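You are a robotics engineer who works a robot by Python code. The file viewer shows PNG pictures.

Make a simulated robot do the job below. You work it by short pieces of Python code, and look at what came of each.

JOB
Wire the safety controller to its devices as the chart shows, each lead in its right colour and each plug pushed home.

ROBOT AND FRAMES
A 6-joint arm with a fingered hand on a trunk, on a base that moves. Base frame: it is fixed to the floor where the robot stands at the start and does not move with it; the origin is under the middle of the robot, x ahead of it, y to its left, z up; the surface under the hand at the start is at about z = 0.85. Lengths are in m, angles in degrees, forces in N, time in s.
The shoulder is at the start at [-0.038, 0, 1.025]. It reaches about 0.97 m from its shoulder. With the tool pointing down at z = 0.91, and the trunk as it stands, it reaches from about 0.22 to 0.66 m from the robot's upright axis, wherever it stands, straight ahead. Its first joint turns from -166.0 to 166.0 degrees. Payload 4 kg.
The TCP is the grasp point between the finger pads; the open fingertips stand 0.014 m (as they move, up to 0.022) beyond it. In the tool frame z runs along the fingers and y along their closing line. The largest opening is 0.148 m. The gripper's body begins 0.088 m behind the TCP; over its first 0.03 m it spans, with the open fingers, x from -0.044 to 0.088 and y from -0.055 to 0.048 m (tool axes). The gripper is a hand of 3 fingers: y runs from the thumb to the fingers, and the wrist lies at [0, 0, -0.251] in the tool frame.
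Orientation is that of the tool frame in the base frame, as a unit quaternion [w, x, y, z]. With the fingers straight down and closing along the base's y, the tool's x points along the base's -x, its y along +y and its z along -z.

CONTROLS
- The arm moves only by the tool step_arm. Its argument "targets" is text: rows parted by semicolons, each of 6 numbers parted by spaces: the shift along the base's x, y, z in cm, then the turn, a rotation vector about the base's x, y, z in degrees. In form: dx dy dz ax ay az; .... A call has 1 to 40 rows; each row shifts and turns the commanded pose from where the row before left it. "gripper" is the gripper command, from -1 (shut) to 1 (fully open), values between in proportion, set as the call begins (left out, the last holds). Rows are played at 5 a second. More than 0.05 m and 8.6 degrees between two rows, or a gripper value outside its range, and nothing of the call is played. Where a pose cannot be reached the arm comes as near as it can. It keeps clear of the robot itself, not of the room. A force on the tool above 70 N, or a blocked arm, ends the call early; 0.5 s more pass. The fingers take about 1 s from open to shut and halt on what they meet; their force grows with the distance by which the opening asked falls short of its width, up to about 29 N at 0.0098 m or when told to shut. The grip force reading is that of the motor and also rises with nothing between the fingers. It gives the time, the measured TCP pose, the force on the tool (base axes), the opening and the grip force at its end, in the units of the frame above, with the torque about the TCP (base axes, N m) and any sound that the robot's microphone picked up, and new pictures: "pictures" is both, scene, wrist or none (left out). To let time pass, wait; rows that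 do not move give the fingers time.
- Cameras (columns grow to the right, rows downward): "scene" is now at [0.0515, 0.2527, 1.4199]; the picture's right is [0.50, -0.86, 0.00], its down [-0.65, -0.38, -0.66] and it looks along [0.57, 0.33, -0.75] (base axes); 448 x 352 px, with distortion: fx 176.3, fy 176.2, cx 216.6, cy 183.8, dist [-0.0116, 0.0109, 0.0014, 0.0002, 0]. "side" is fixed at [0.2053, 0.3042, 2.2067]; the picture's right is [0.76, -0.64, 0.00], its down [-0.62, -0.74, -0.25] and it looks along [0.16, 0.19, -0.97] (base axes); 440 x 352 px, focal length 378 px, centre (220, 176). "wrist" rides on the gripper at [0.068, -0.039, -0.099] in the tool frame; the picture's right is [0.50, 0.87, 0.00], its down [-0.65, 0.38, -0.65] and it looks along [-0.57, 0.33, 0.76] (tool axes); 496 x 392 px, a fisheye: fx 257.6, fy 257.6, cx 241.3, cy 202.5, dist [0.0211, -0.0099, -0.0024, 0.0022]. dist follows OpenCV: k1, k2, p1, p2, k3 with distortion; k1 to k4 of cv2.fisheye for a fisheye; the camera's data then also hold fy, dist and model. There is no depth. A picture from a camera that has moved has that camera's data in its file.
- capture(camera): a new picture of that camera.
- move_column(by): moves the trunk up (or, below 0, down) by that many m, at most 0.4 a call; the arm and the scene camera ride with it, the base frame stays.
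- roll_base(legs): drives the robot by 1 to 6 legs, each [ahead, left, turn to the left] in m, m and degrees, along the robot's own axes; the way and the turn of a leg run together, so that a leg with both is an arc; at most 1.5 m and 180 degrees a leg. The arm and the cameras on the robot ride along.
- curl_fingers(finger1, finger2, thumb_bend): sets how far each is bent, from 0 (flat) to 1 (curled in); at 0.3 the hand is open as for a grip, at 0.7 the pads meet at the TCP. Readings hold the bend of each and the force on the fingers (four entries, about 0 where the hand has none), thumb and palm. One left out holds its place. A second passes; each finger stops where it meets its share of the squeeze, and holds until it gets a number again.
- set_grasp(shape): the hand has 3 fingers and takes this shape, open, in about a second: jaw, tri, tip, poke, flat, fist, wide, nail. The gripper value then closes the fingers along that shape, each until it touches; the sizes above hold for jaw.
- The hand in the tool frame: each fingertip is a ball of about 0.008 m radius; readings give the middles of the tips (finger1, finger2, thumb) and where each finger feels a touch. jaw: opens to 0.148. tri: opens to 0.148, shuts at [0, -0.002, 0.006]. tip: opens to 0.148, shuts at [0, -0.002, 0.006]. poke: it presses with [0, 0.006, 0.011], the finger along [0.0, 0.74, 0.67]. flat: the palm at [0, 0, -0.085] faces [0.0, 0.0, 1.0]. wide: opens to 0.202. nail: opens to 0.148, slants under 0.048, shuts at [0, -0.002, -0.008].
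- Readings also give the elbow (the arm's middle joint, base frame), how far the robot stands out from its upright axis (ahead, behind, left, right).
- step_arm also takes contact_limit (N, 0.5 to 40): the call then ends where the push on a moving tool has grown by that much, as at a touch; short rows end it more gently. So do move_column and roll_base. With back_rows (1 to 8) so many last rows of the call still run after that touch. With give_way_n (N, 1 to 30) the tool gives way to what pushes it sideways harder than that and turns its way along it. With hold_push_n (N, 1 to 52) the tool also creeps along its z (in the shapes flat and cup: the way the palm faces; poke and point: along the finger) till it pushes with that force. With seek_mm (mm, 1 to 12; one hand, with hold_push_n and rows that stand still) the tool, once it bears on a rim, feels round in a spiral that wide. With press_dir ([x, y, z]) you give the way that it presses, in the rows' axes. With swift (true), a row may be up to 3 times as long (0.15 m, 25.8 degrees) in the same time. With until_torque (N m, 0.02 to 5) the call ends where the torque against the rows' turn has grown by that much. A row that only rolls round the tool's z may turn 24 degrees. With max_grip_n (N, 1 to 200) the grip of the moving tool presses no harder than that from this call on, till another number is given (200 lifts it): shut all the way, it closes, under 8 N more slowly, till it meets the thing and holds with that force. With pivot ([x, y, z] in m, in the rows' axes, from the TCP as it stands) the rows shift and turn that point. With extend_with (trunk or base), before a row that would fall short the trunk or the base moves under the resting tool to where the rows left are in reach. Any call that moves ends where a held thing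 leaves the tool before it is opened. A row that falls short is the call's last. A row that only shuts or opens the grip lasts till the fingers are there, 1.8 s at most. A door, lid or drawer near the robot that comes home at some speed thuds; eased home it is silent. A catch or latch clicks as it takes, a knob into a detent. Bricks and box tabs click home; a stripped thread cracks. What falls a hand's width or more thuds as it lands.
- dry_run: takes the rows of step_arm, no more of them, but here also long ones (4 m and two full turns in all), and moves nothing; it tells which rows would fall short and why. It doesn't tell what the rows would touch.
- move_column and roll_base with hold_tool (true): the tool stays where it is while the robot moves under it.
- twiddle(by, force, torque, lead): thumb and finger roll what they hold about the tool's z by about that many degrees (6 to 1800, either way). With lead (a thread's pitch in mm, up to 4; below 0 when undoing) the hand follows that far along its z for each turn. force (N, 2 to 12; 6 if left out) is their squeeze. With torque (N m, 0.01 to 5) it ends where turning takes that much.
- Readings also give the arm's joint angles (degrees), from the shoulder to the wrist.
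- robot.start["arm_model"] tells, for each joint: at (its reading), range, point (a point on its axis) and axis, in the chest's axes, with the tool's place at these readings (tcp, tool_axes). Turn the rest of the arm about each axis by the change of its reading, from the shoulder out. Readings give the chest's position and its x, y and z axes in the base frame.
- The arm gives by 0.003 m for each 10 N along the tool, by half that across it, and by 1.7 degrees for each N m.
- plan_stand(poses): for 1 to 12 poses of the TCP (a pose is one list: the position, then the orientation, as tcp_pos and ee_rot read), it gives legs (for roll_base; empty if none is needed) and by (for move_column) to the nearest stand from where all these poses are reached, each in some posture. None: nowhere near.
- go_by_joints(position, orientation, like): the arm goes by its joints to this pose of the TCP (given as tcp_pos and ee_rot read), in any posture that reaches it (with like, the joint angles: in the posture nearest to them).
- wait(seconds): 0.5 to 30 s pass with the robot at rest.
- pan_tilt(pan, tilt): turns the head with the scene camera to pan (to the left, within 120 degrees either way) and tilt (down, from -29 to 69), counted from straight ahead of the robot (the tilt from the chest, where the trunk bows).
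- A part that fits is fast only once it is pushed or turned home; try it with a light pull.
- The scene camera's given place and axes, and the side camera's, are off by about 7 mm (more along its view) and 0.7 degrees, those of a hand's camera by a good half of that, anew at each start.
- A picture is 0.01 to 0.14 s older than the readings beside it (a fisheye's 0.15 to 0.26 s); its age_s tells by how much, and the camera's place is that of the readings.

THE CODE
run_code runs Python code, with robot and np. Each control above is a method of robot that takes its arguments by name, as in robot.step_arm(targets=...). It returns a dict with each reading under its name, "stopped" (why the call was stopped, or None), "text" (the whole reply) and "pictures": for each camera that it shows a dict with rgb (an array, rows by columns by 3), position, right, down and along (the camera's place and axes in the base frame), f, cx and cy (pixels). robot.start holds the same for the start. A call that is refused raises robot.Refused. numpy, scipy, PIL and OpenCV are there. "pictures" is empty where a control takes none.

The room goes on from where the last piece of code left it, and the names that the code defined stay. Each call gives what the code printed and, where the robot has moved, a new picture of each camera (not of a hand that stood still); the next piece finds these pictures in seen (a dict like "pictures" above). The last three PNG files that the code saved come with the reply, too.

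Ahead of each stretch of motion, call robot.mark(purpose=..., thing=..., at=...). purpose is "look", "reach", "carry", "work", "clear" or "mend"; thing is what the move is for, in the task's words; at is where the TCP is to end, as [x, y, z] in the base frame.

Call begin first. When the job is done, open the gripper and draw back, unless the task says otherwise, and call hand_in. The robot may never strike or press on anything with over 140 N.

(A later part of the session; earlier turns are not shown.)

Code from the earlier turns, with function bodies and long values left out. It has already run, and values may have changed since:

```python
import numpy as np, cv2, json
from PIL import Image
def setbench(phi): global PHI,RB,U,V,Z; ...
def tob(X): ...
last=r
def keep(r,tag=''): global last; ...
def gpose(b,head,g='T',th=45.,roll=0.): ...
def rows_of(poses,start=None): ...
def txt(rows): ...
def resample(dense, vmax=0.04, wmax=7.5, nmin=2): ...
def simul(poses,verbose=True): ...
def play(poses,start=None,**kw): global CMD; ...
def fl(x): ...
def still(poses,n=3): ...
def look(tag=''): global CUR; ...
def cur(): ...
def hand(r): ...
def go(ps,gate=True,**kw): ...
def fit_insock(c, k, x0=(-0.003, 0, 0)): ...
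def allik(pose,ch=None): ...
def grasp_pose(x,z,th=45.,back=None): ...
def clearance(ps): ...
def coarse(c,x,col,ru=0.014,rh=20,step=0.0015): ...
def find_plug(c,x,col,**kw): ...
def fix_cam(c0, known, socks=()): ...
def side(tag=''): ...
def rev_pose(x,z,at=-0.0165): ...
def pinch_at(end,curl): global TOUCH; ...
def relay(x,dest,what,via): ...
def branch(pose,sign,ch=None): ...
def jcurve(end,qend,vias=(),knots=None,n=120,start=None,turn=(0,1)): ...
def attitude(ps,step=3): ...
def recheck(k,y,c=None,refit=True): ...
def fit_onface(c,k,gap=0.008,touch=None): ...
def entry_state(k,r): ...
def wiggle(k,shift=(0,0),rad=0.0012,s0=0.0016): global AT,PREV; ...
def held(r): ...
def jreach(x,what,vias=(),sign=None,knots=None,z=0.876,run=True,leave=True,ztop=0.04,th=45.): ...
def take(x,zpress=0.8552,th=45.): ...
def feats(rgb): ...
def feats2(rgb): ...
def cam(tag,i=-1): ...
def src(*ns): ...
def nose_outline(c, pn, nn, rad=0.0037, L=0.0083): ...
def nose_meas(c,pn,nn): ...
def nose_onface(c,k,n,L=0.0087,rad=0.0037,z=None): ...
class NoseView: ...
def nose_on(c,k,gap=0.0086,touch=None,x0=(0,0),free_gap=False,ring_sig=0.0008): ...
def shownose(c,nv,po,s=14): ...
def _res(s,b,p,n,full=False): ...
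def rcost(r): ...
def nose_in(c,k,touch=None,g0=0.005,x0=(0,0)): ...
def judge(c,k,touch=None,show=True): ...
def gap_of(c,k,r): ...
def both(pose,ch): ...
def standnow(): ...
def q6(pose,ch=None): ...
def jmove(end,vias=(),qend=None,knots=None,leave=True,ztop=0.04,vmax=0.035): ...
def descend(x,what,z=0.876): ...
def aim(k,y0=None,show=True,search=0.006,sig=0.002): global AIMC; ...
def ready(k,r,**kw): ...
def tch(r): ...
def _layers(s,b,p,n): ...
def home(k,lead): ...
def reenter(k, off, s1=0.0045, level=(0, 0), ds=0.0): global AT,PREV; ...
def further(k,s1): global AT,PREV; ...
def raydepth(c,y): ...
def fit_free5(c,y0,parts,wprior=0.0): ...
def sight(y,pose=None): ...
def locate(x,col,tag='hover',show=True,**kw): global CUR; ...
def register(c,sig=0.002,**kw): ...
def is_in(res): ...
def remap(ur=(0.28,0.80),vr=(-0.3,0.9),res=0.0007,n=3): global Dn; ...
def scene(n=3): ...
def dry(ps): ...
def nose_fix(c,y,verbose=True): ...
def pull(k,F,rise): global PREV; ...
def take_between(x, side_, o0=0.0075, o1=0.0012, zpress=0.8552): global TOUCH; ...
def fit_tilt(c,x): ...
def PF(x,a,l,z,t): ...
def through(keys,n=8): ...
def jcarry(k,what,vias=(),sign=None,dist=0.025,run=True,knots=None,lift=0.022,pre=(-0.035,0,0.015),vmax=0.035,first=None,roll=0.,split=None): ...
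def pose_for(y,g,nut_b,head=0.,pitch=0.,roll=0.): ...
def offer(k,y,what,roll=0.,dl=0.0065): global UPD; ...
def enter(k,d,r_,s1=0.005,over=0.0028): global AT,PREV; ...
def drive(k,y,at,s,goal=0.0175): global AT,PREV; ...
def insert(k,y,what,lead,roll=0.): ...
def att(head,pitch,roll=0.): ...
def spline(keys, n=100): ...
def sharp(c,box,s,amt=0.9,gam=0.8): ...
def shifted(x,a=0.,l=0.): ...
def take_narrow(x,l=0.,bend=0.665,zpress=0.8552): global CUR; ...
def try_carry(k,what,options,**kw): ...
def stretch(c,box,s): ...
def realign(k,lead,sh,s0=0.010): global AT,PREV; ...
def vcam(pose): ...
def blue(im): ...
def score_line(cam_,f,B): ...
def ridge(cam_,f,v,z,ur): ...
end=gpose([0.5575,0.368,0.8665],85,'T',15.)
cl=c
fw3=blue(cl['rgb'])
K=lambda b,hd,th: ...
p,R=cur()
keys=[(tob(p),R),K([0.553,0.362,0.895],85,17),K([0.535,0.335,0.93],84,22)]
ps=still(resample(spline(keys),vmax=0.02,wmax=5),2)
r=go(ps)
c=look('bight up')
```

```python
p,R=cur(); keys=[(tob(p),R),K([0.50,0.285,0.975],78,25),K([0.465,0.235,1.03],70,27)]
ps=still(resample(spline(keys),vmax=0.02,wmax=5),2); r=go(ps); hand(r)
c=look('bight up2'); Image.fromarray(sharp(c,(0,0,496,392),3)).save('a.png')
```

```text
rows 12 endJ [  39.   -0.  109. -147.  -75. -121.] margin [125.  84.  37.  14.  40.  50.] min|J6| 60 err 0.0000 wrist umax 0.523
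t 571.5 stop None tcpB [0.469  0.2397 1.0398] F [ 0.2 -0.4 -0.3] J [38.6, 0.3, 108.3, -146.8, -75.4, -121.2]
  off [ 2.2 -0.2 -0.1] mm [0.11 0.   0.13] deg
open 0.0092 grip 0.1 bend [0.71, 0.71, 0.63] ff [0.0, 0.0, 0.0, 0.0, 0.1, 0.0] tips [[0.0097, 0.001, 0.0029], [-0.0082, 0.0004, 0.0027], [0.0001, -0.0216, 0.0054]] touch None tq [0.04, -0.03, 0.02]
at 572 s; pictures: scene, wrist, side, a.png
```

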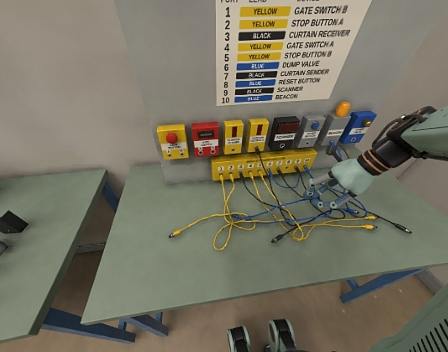

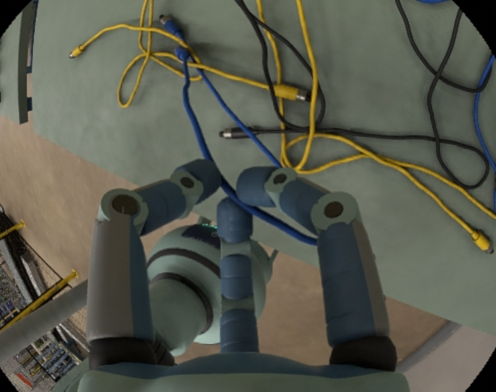

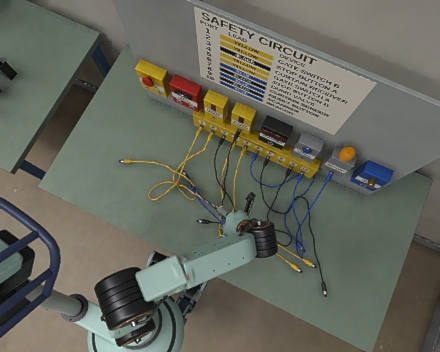

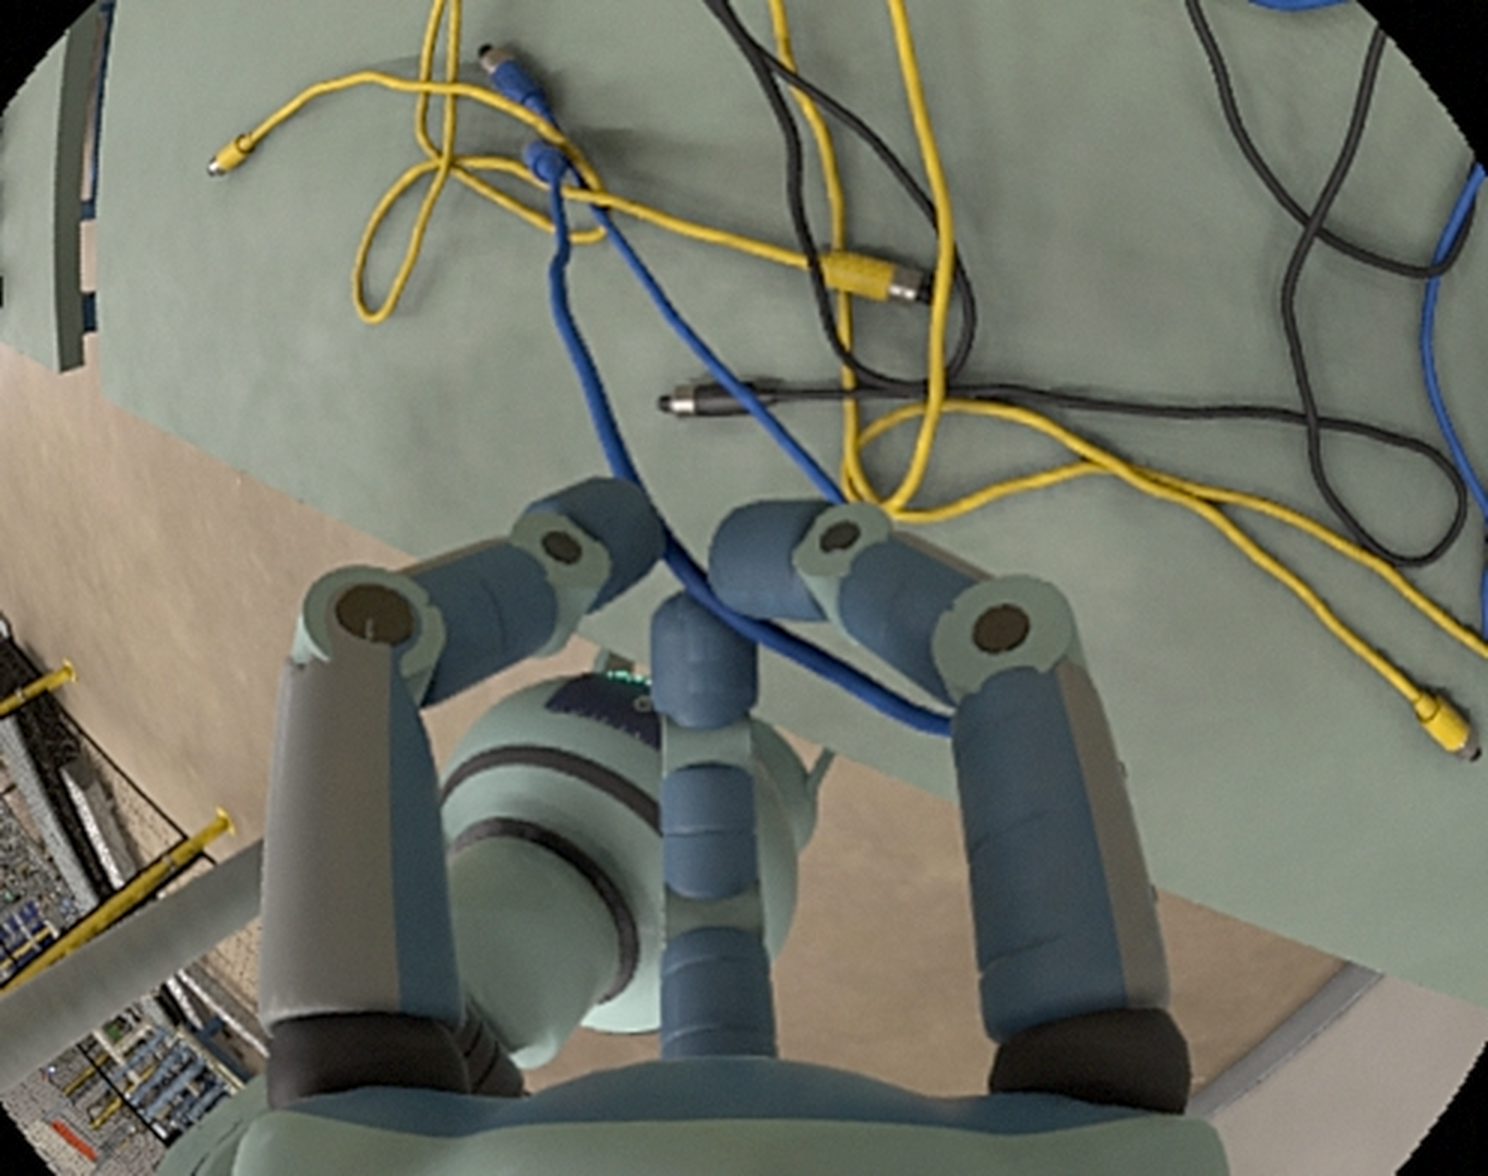

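```python
p,R=cur(); keys=[(tob(p),R),K([0.445,0.205,1.075],66,27),K([0.43,0.185,1.125],62,27)]
ps=still(resample(spline(keys),vmax=0.016,wmax=5),2); r=go(ps); hand(r)
c=look('bight up3'); Image.fromarray(sharp(c,(60,0,400,260),4)).save('a.png')
```

```text
rows 11 endJ [  51.   -4.   99. -147.  -90. -117.] margin [113.  80.  39.  17.  25.  51.] min|J6| 76 err 0.0000 wrist umax 0.426
t 577.3 stop stopped in row 7: the held thing left the tool; the commanded pose is now the measured one tcpB [0.4446 0.2045 1.0932] F [ 0.   0.1 -0.4] J [46.8, -2.5, 103.9, -147.0, -83.7, -120.0]
  off [ 12.1  14.8 -41.7] mm [-0.17 -0.26  3.21] deg
{'stopped in row 7': 'the held thing left the tool; the commanded pose is now the measured one'}
open 0.0086 grip 0.1 bend [0.71, 0.71, 0.63] ff [0.0, 0.0, 0.0, 0.0, 0.0, 0.1] tips [[0.0079, 0.0013, 0.0036], [-0.0082, 0.0004, 0.0027], [-0.0003, -0.0211, 0.0059]] touch None tq [0.0, 0.02, -0.03]
at 578 s; pictures: scene, wrist, side, a.png
```

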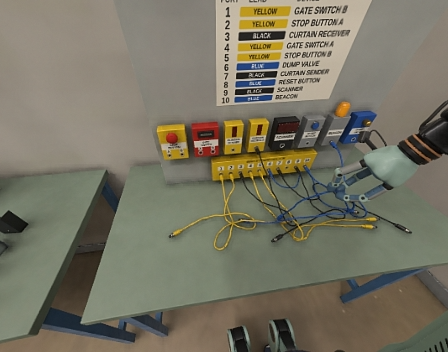

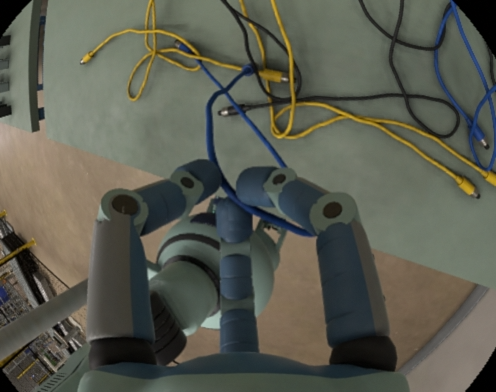

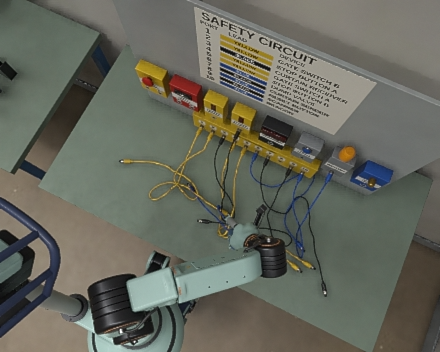

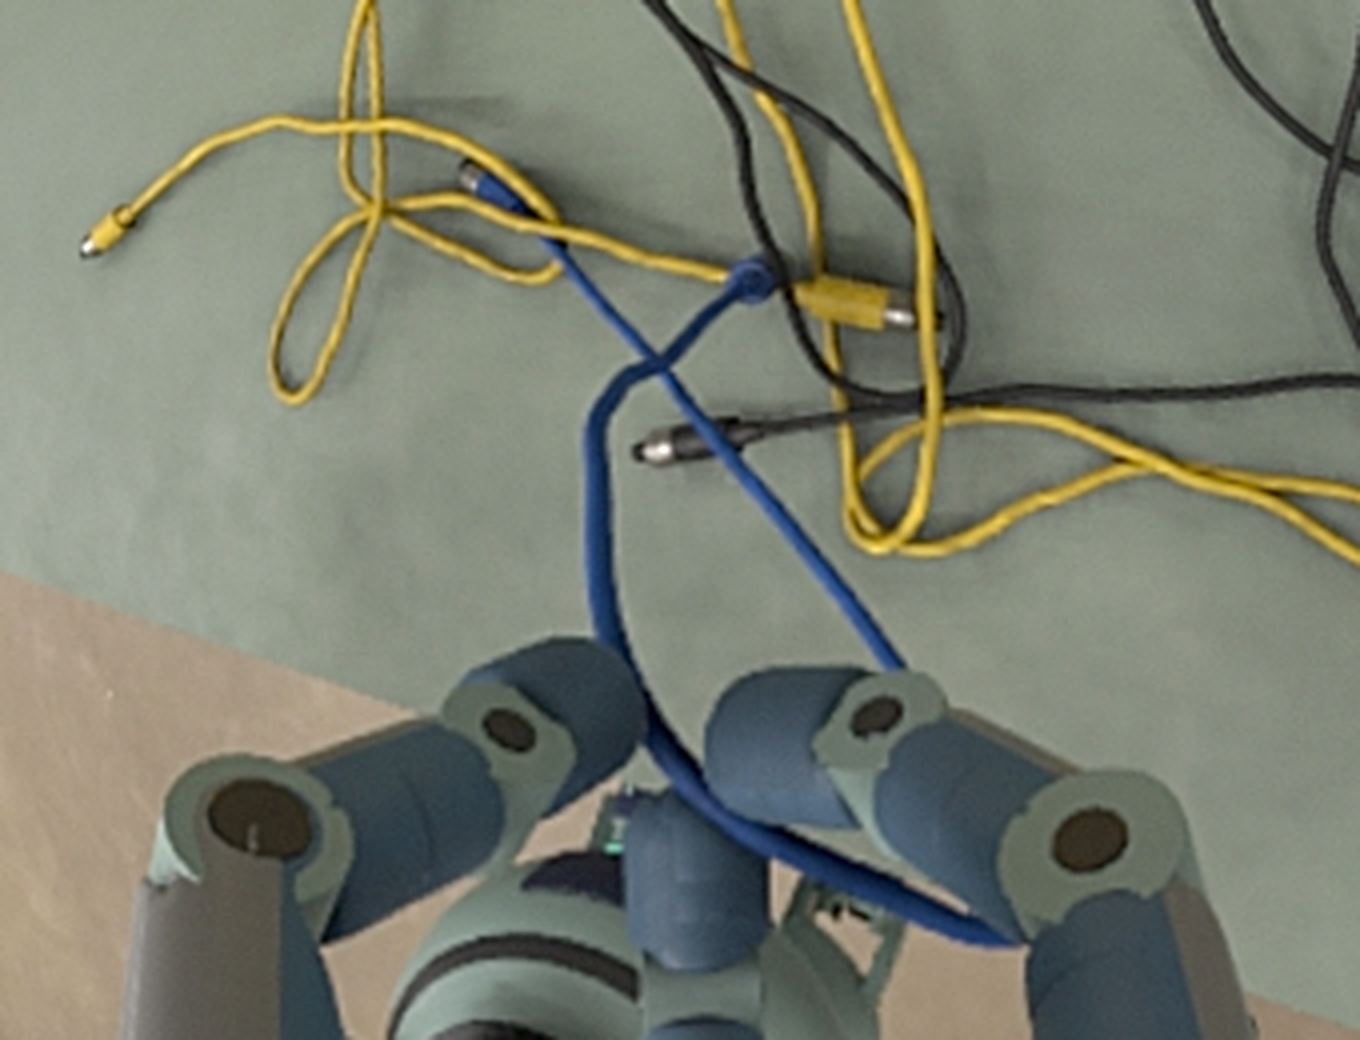

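```python
p,R=cur(); keys=[(tob(p),R),K([0.432,0.19,1.125],62,27),K([0.425,0.18,1.17],60,27)]
ps=still(resample(spline(keys),vmax=0.016,wmax=5),2); r=go(ps); hand(r)
c=look('bight up4'); Image.fromarray(sharp(c,(60,0,400,260),4)).save('a.png')
S=scene(1); Image.fromarray(sharp(S,(160,130,420,270),5)).save('b.png')
```

```text
rows 9 endJ [  53.   -4.   92. -147.  -97. -113.] margin [111.  80.  44.  17.  18.  52.] min|J6| 85 err 0.0000 wrist umax 0.392
t 580.9 stop None tcpB [0.4283 0.1841 1.1792] F [ 0.6  0.7 -0.1] J [53.3, -4.0, 92.3, -146.4, -96.4, -113.5]
  off [ 0.7 -0.5 -0.7] mm [ 0.09 -0.04 -0.02] deg
open 0.0086 grip 0.0 bend [0.71, 0.71, 0.63] ff [0.0, 0.0, 0.0, 0.0, 0.0, 0.0] tips [[0.0079, 0.0013, 0.0036], [-0.0082, 0.0004, 0.0027], [-0.0003, -0.0211, 0.0059]] touch None tq [-0.01, 0.05, -0.03]
at 583 s; pictures: scene, wrist, side, a.png, b.png
```

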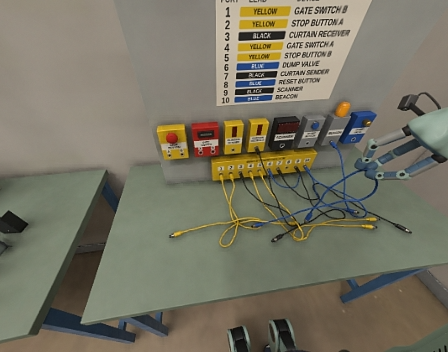

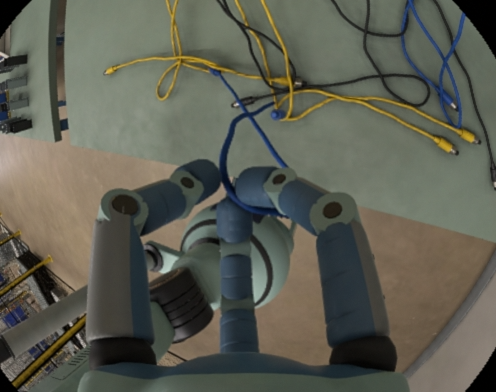

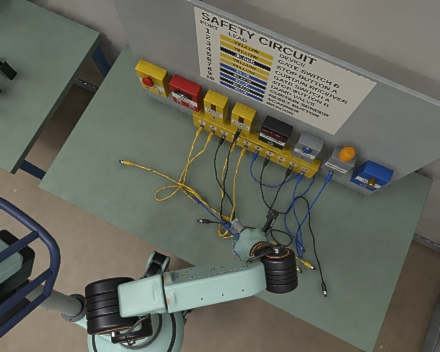

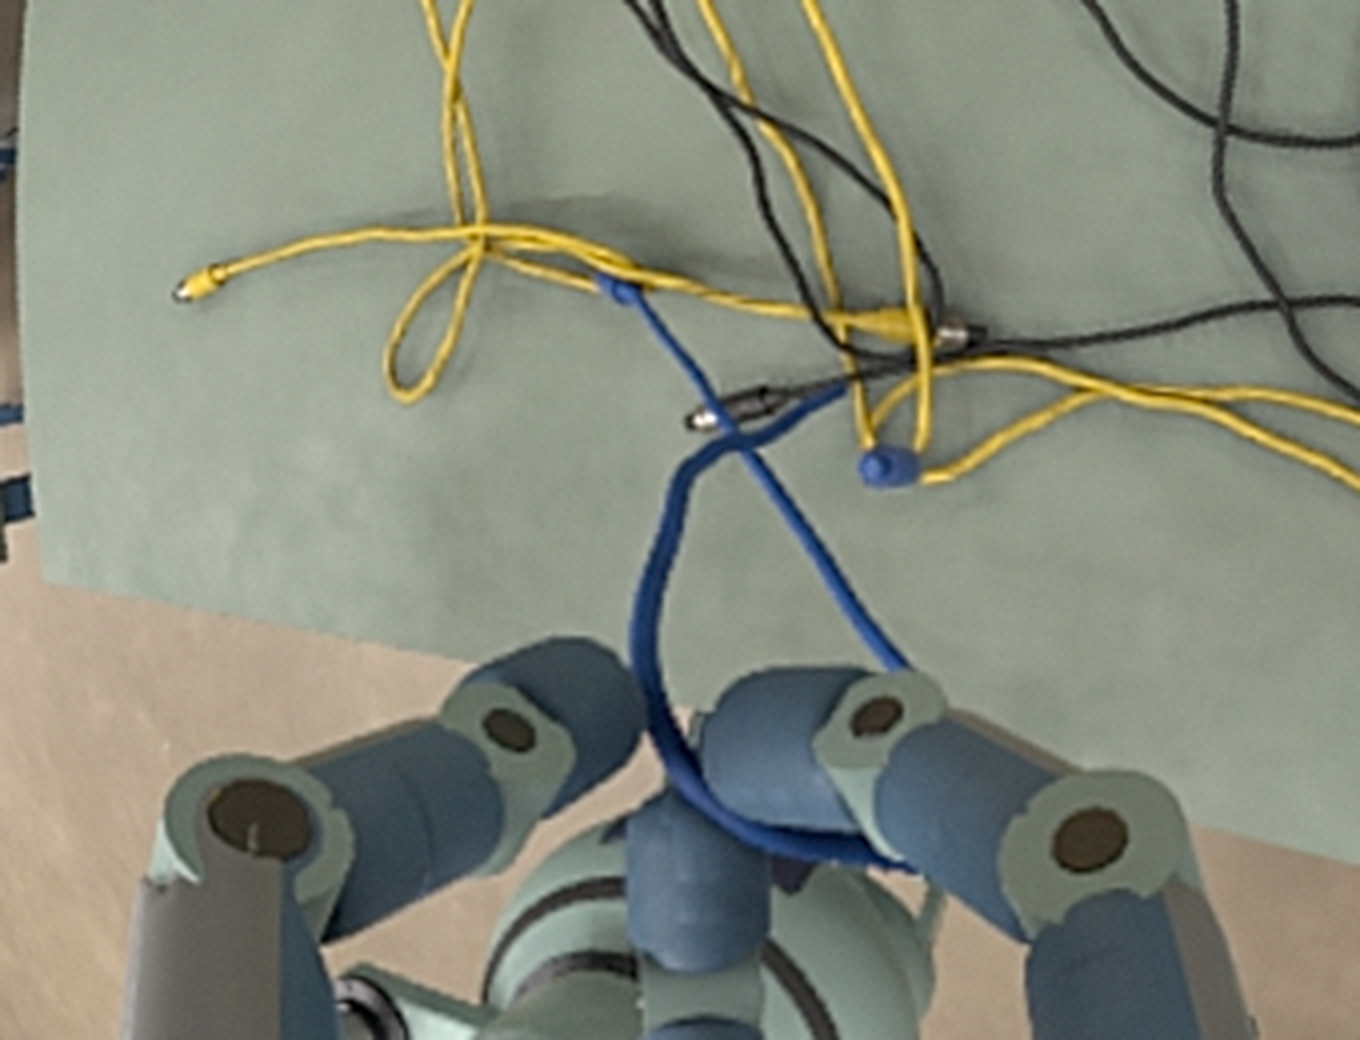

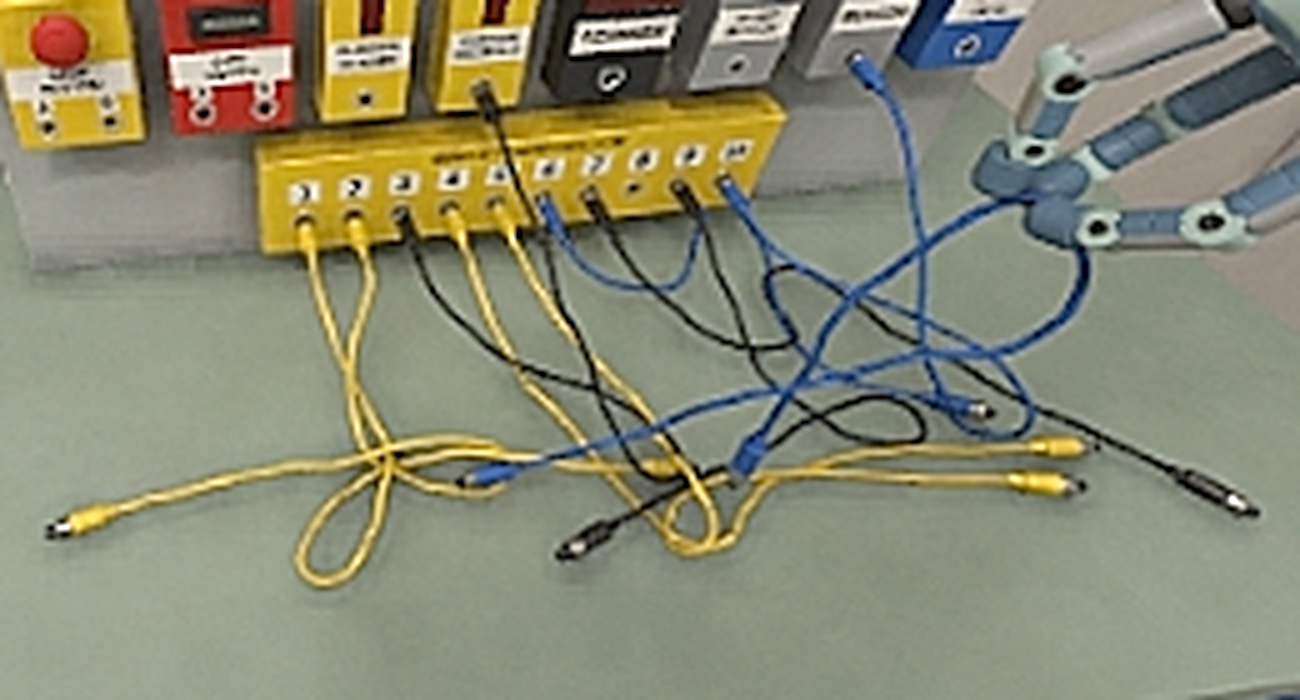

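```python
p,R=cur(); keys=[(tob(p),R),K([0.415,0.24,1.245],58,25),K([0.385,0.31,1.285],56,22)]
ps=still(resample(spline(keys),vmax=0.02,wmax=5),3); simul(ps); ok=dry(ps)
if ok:
    r=go(ps); hand(r)
    c=look('bight up5'); Image.fromarray(sharp(c,(60,0,400,260),4)).save('a.png')
    S=scene(1); Image.fromarray(sharp(S,(160,100,448,300),5)).save('b.png')
```

```text
rows 14 endJ [  41.  -21.   86. -150. -107.  -88.] margin [111.  63.  55.  14.   8.  59.] min|J6| 97 err 0.0000 wrist umax 0.371
  DRY: would fall short: row 7, 8, 9, 10, 11 (row 7: the arm would meet the robot's body; short by 0.006 m and 0.0 degrees; the last pose is in reach with the trunk mo
at 586 s; pictures: scene, wrist, side
```

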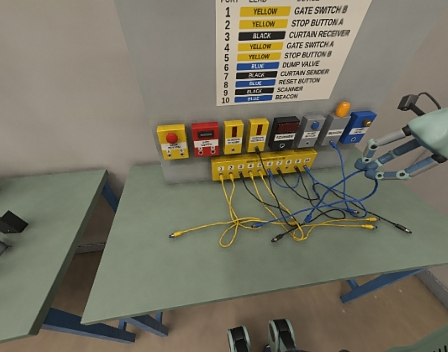

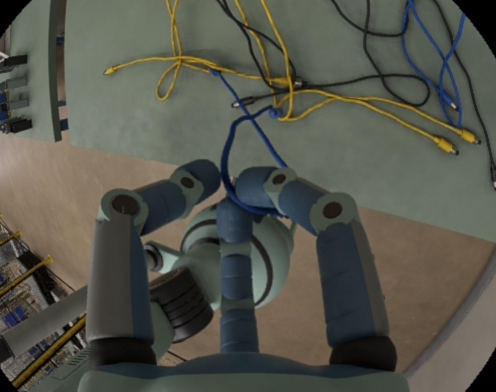

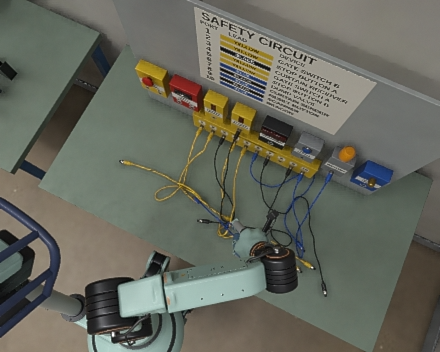

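```python
p,R=cur()
for top,hd,th in(([0.385,0.27,1.29],65,15),([0.385,0.25,1.29],62,20),([0.385,0.22,1.29],60,20),([0.385,0.25,1.29],70,10),([0.385,0.25,1.29],45,20)):
    keys=[(tob(p),R),K([0.42,0.5*(0.18+top[1])+0.01,1.25],60,24),K(top,hd,th)]
    ps=still(resample(spline(keys),vmax=0.02,wmax=5),3); print(top,hd,th); simul(ps); dry(ps)
```

```text
[0.385, 0.27, 1.29] 65 15
rows 13 endJ [  41.  -15.   79. -157. -111.  -98.] margin [111.  69.  55.   7.   4.  59.] min|J6| 97 err 0.0000 wrist umax 0.373
  DRY: every row is in reach
[0.385, 0.25, 1.29] 62 20
rows 12 endJ [  49.  -13.   79. -151. -112. -101.] margin [111.  71.  55.  13.   3.  59.] min|J6| 97 err 0.0000 wrist umax 0.373
  DRY: every row is in reach
[0.385, 0.22, 1.29] 60 20
rows 12 endJ [  54.  -10.   76. -151. -113. -103.] margin [110.  74.  56.  13.   2.  59.] min|J6| 97 err 0.0000 wrist umax 0.373
  DRY: every row is in reach
[0.385, 0.25, 1.29] 70 10
rows 13 endJ [  40.  -13.   76. -162. -111. -103.] margin [111.  71.  55.   2.   4.  59.] min|J6| 97 err 0.0000 wrist umax 0.378
  DRY: every row is in reach
[0.385, 0.25, 1.29] 45 20
rows 12 endJ [  51.  -17.   82. -150. -107.  -86.] margin [111.  67.  55.  14.   8.  59.] min|J6| 97 err 0.0000 wrist umax 0.373
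  DRY: would fall short: row 8, 9 (row 8: the arm would meet the robot's body; short by 0.019 m and 5.0 degrees; no clear posture reaches the last pose from here; it d
at 591 s; pictures: scene, wrist, side
```

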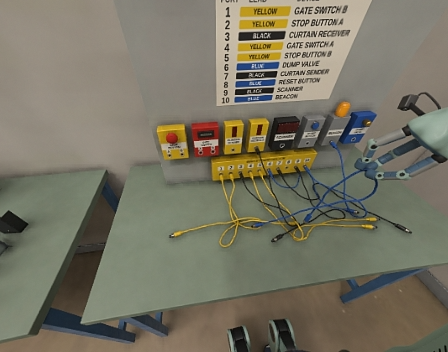

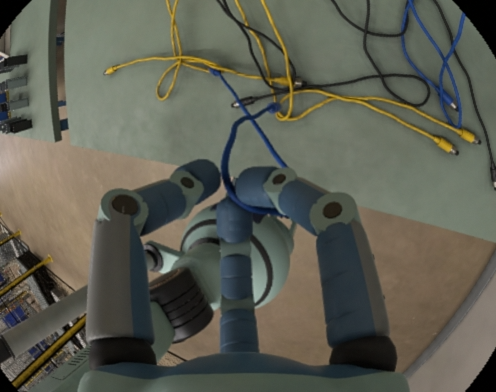

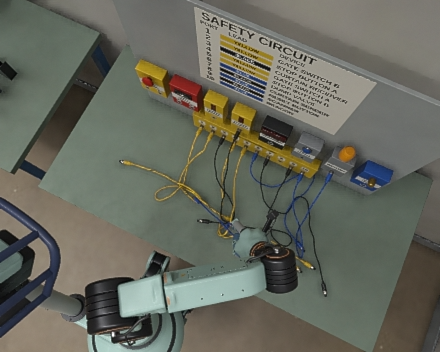

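```python
p,R=cur(); keys=[(tob(p),R),K([0.42,0.235,1.245],61,22),K([0.385,0.27,1.28],65,15)]
ps=still(resample(spline(keys),vmax=0.02,wmax=5),3); r=go(ps); hand(r)
c=look('bight up5'); Image.fromarray(sharp(c,(60,0,400,260),4)).save('a.png')
S=scene(1); Image.fromarray(sharp(S,(160,100,448,300),5)).save('b.png')
```

```text
rows 13 endJ [  41.  -16.   81. -157. -109.  -99.] margin [111.  68.  55.   7.   6.  59.] min|J6| 97 err 0.0000 wrist umax 0.378
t 596.8 stop None tcpB [0.3887 0.2766 1.2896] F [-0.2 -0.5 -0.1] J [40.6, -15.5, 80.6, -157.4, -109.4, -98.4]
  off [0.7 0.  1. ] mm [-0.19  0.29 -0.15] deg
open 0.0086 grip 0.1 bend [0.71, 0.71, 0.63] ff [0.1, 0.0, 0.1, 0.0, 0.1, 0.0] tips [[0.0079, 0.0013, 0.0036], [-0.0082, 0.0004, 0.0027], [-0.0003, -0.0211, 0.0059]] touch None tq [-0.02, -0.03, 0.0]
at 599 s; pictures: scene, wrist, side, a.png, b.png
```

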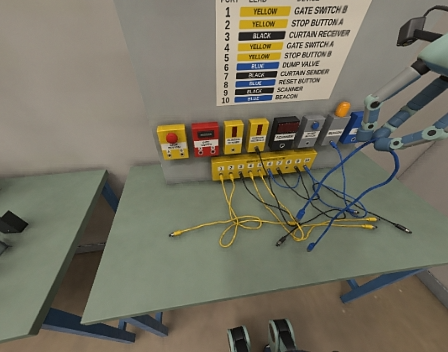

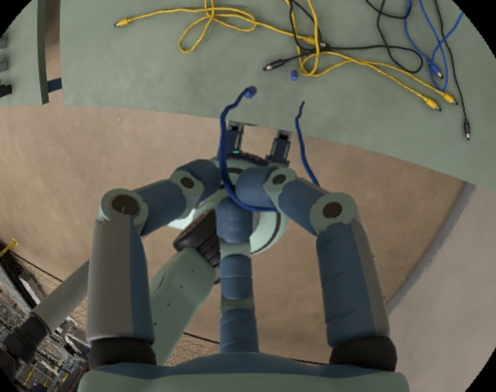

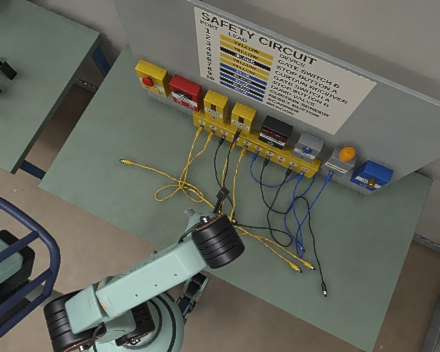

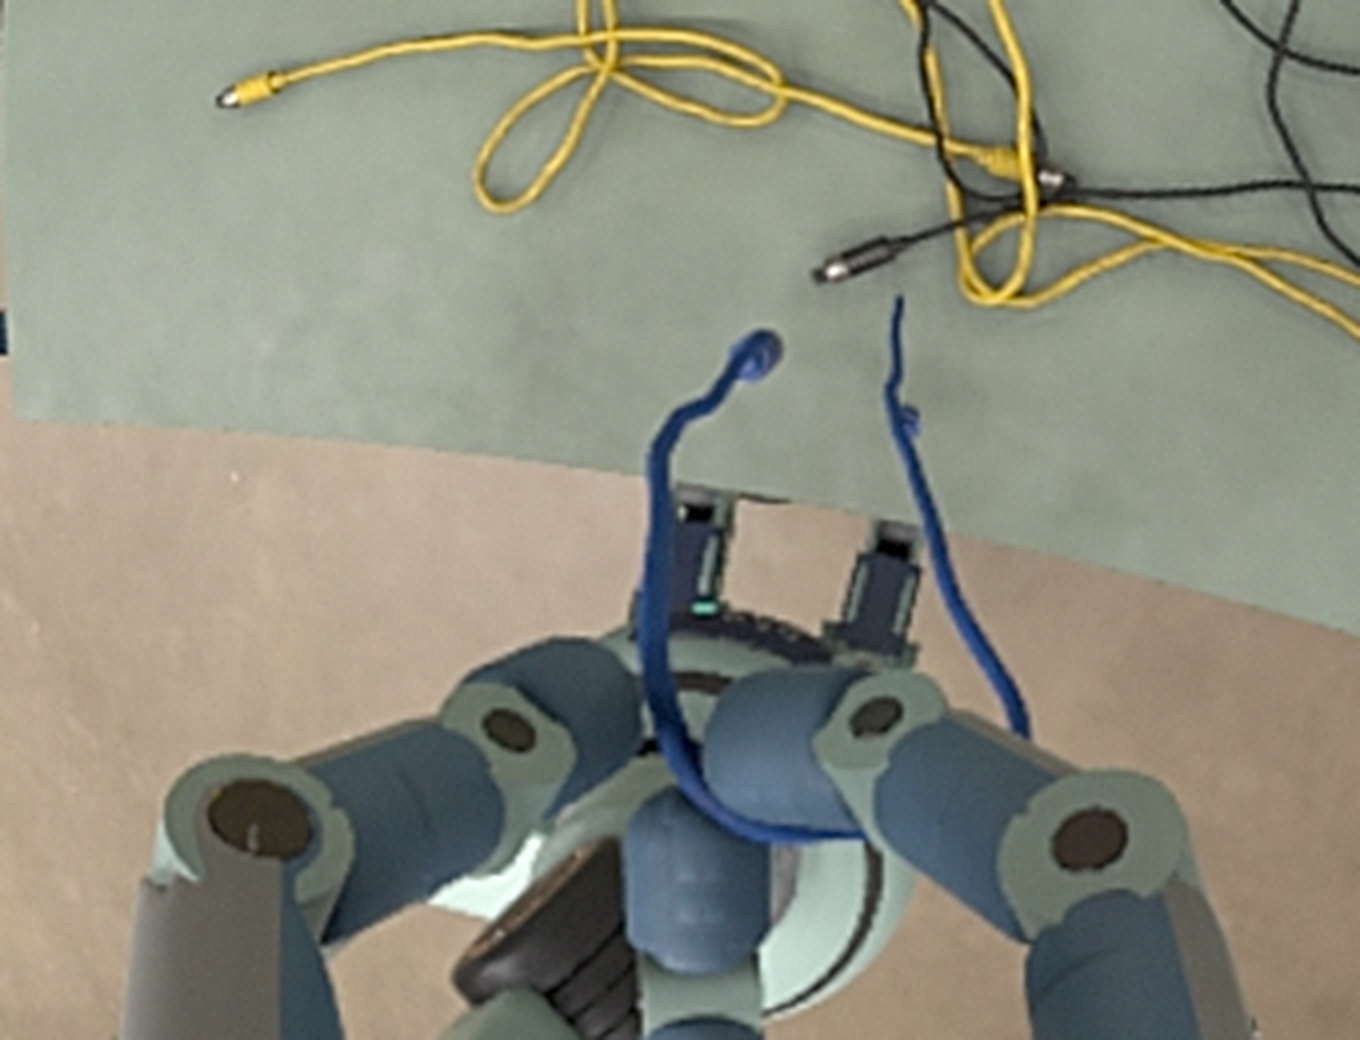

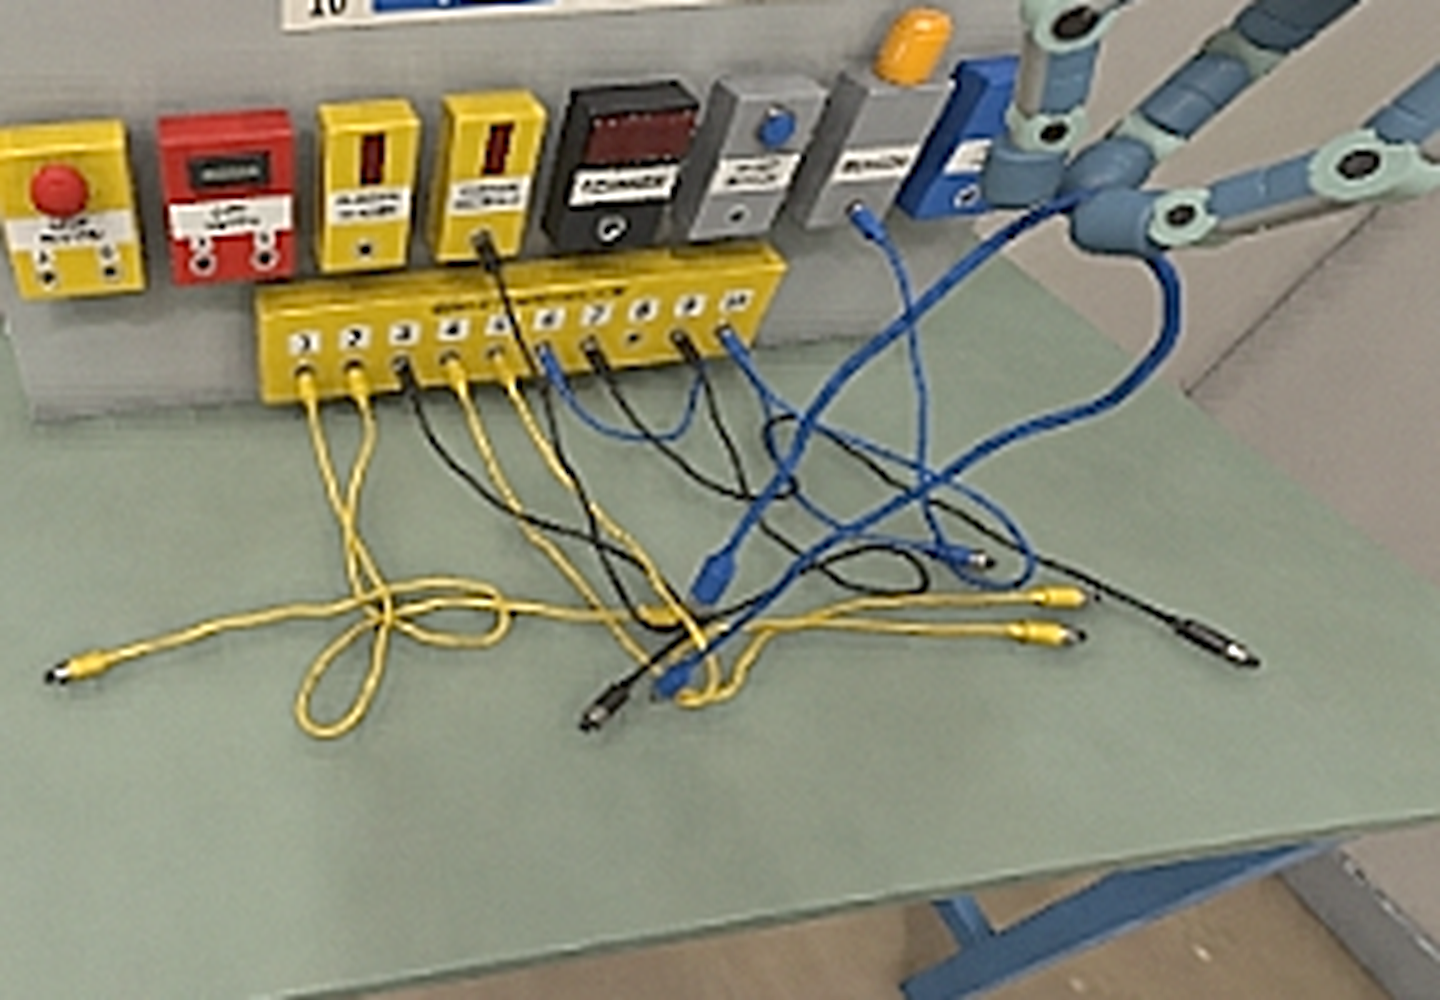

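```python
p,R=cur(); keys=[(tob(p),R),K([0.387,0.25,1.23],60,17),K([0.387,0.17,1.15],52,20),K([0.385,0.095,1.075],50,22),K([0.385,-0.02,0.965],52,25),K([0.38,-0.075,0.90],55,25),K([0.378,-0.082,0.868],55,25)]
ps=still(resample(spline(keys),vmax=0.025,wmax=5),2); simul(ps); ok=dry(ps)
if ok:
    robot.mark(purpose="carry",thing="blue lead (port 8), laid on the free front strip",at=fl(ps[-1][0]))
    r=go(ps); hand(r)
    c=look('laid'); 
    S=scene(1); Image.fromarray(sharp(S,(200,150,448,300),6)).save('b.png'); remap(ur=(0.28,0.62),vr=(-0.3,0.5),res=0.0006,n=2)
```

```text
rows 26 endJ [  68.   38.   83. -148.  -73. -138.] margin [96. 67. 45.  7.  7. 34.] min|J6| 73 err 0.0000 wrist umax 0.360
  DRY: would fall short: row 1, 2, 3, 4, 5, 6, 7, 8, 9, 10, 11, 12, 13, 14, 15, 16, 17, 18, 19, 20, 21, 22, 23, 24 (row 1: the arm would meet the robot's body; short b
at 602 s; pictures: scene, wrist, side
```

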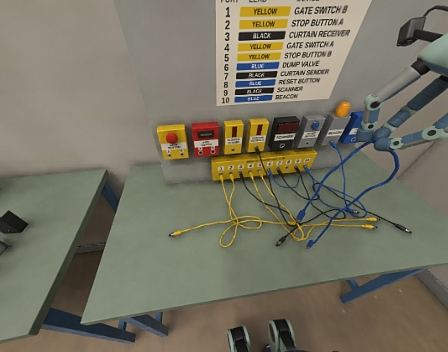

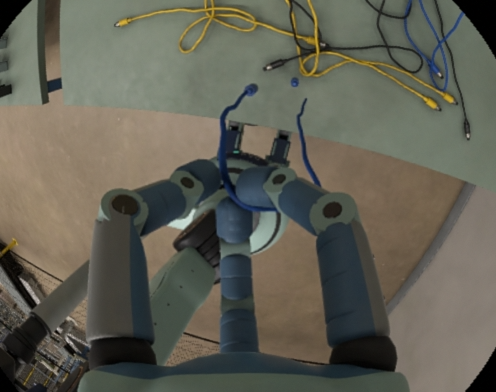

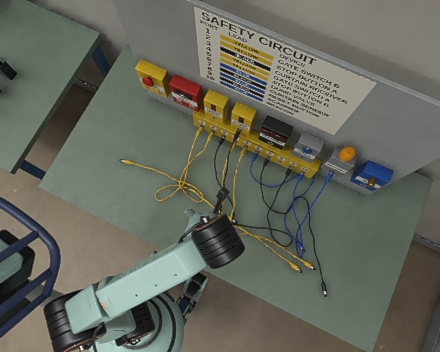

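```python
p,R=cur(); keys=[(tob(p),R),K([0.387,0.225,1.235],65,17),K([0.387,0.155,1.155],58,20),K([0.385,0.085,1.075],50,22),K([0.385,-0.025,0.965],52,25),K([0.38,-0.08,0.90],55,25),K([0.378,-0.087,0.868],55,25)]
ps=still(resample(spline(keys),vmax=0.025,wmax=5),2); Q,mg,e=simul(ps); print(Q[:,1].round()); ok=dry(ps)
if ok:
    robot.mark(purpose="carry",thing="blue lead (port 8), laid on the free front strip",at=fl(ps[-1][0]))
    r=go(ps); hand(r)
    c=look('laid'); 
    S=scene(1); Image.fromarray(sharp(S,(200,150,448,300),6)).save('b.png'); remap(ur=(0.28,0.62),vr=(-0.3,0.5),res=0.0006,n=2)
```

```text
rows 26 endJ [  68.   39.   81. -148.  -74. -138.] margin [96. 69. 47.  7.  6. 34.] min|J6| 74 err 0.0000 wrist umax 0.361
[-15. -14. -13. -12. -11. -10.  -8.  -6.  -4.  -2.  -0.   2.   5.   8.  12.  15.  18.  22.  25.  29.  32.  36.  38.  39.  39.  39.]
  DRY: would fall short: row 1, 2, 3, 4, 5, 6, 7, 8, 9, 10, 11, 12, 13, 14, 15, 16, 17, 18, 19, 20, 21, 22, 23, 24 (row 1: the arm would meet the robot's body; short b
at 606 s; pictures: scene, wrist, side
```

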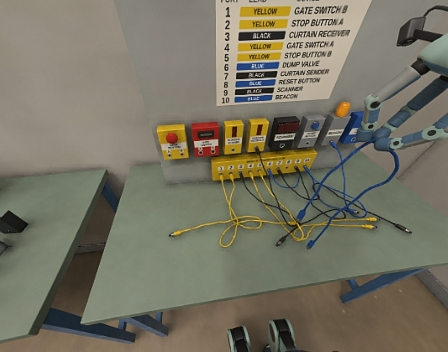

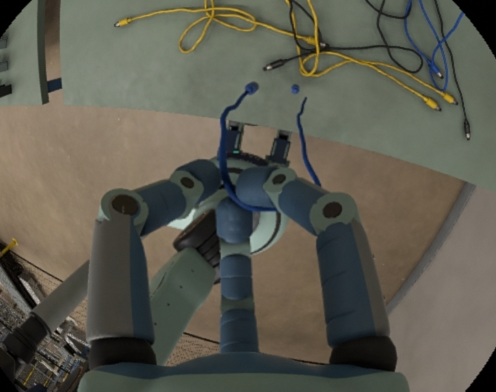

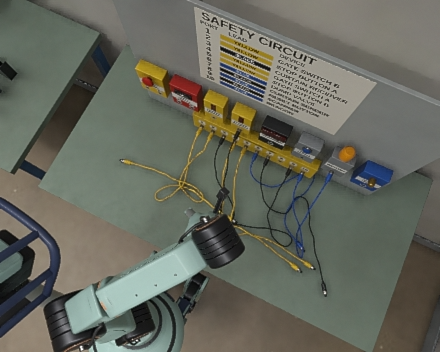

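```python
print(robot.dry_run(targets=txt(rows_of(ps)[:40]))['text'][:900])
p,R=cur()
tail=[K([0.385,0.085,1.075],50,22),K([0.385,-0.025,0.965],52,25),K([0.38,-0.08,0.90],55,25),K([0.378,-0.087,0.868],55,25)]
for head_ in ([K([0.397,0.24,1.25],70,15),K([0.39,0.16,1.16],64,18)],[K([0.40,0.25,1.27],70,15),K([0.39,0.22,1.22],70,17),K([0.387,0.155,1.15],62,20)],[K([0.387,0.245,1.25],75,16),K([0.387,0.16,1.16],68,20)]):
    ps=still(resample(spline([(tob(p),R)]+head_+tail),vmax=0.025,wmax=5),2); Q,mg,e=simul(ps); print(Q[:8,:2].round().tolist()); ok=dry(ps)
    if ok: PS=ps
```

```text
would fall short: row 1, 2, 3, 4, 5, 6, 7, 8, 9, 10, 11, 12, 13, 14, 15, 16, 17, 18, 19, 20, 21, 22, 23, 24 (row 1: the arm would meet the robot's body; short by 0.004 m and 0.0 degrees; another posture of the arm reaches the last pose; with extend_with the robot looks for a place from which the rows are in reach)
fingertips at the last pose, as now bent (base frame): [[0.389, 0.083, 0.874], [0.374, 0.087, 0.874], [0.385, 0.106, 0.88]]
rows 26 endJ [  68.   39.   81. -148.  -74. -138.] margin [96. 69. 47.  6.  6. 34.] min|J6| 74 err 0.0000 wrist umax 0.376
[[41.0, -15.0], [42.0, -13.0], [44.0, -12.0], [47.0, -11.0], [49.0, -10.0], [51.0, -9.0], [53.0, -7.0], [55.0, -6.0]]
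  DRY: every row is in reach
rows 26 endJ [  68.   39.   81. -148.  -74. -138.] margin [96. 70. 47.  7.  5. 34.] min|J6| 74 err 0.0000 wrist umax 0.379
[[41.0, -14.0], [42.0, -12.0], [45.0, -12.0], [47.0, -12.0], [50.0, -11.0], [52.0, -10.0], [54.0, -8.0], [56.0, -6.0]]
  DRY: every row is in reach
rows 26 endJ [  68.   39.   81. -148.  -74. -138.] margin [96. 69. 47.  7.  6. 34.] min|J6| 74 err 0.0000 wrist umax 0.370
[[42.0, -15.0], [43.0, -14.0], [45.0, -13.0], [47.0, -12.0], [50.0, -10.0], [52.0, -9.0], [54.0, -7.0], [56.0, -5.0]]
  DRY: every row is in reach
at 611 s; pictures: scene, wrist, side
```

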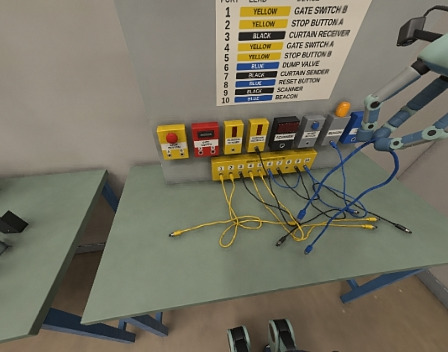

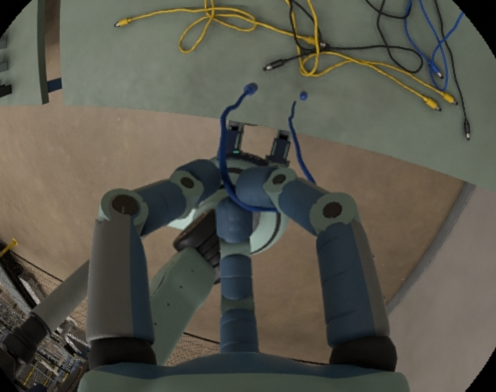

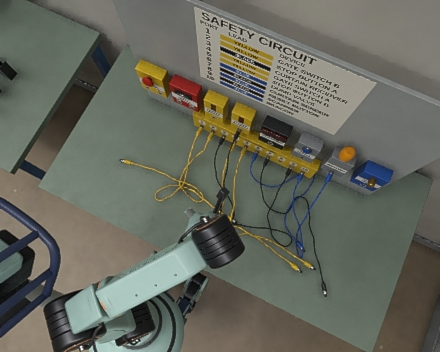

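```python
p,R=cur(); head_=[K([0.395,0.24,1.25],70,15),K([0.389,0.16,1.16],62,18)]
ps=still(resample(spline([(tob(p),R)]+head_+tail),vmax=0.025,wmax=5),2)
robot.mark(purpose="carry",thing="blue lead (port 8), laid on the free front strip",at=fl(ps[-1][0]))
r=go(ps); hand(r)
c=look('laid')
S=scene(1); Image.fromarray(sharp(S,(200,150,448,300),6)).save('b.png'); remap(ur=(0.28,0.62),vr=(-0.3,0.5),res=0.0006,n=2)
```

```text
rows 26 endJ [  68.   39.   81. -148.  -74. -138.] margin [96. 69. 47.  6.  6. 34.] min|J6| 74 err 0.0000 wrist umax 0.373
t 616.9 stop None tcpB [ 0.3813 -0.082   0.8776] F [ 0.  -0.1 -0.1] J [67.8, 39.1, 81.5, -148.0, -73.3, -138.0]
  off [ 0.1  0.4 -0.1] mm [-0.03  0.07 -0.41] deg
open 0.0091 grip 0.0 bend [0.71, 0.71, 0.63] ff [0.0, 0.0, 0.0, 0.0, 0.0, 0.0] tips [[0.0079, 0.0013, 0.0036], [-0.0082, 0.0004, 0.0027], [-0.0003, -0.0211, 0.0059]] touch None tq [0.05, 0.01, 0.01]
at 618 s; pictures: scene, wrist, side, b.png, a.png
```

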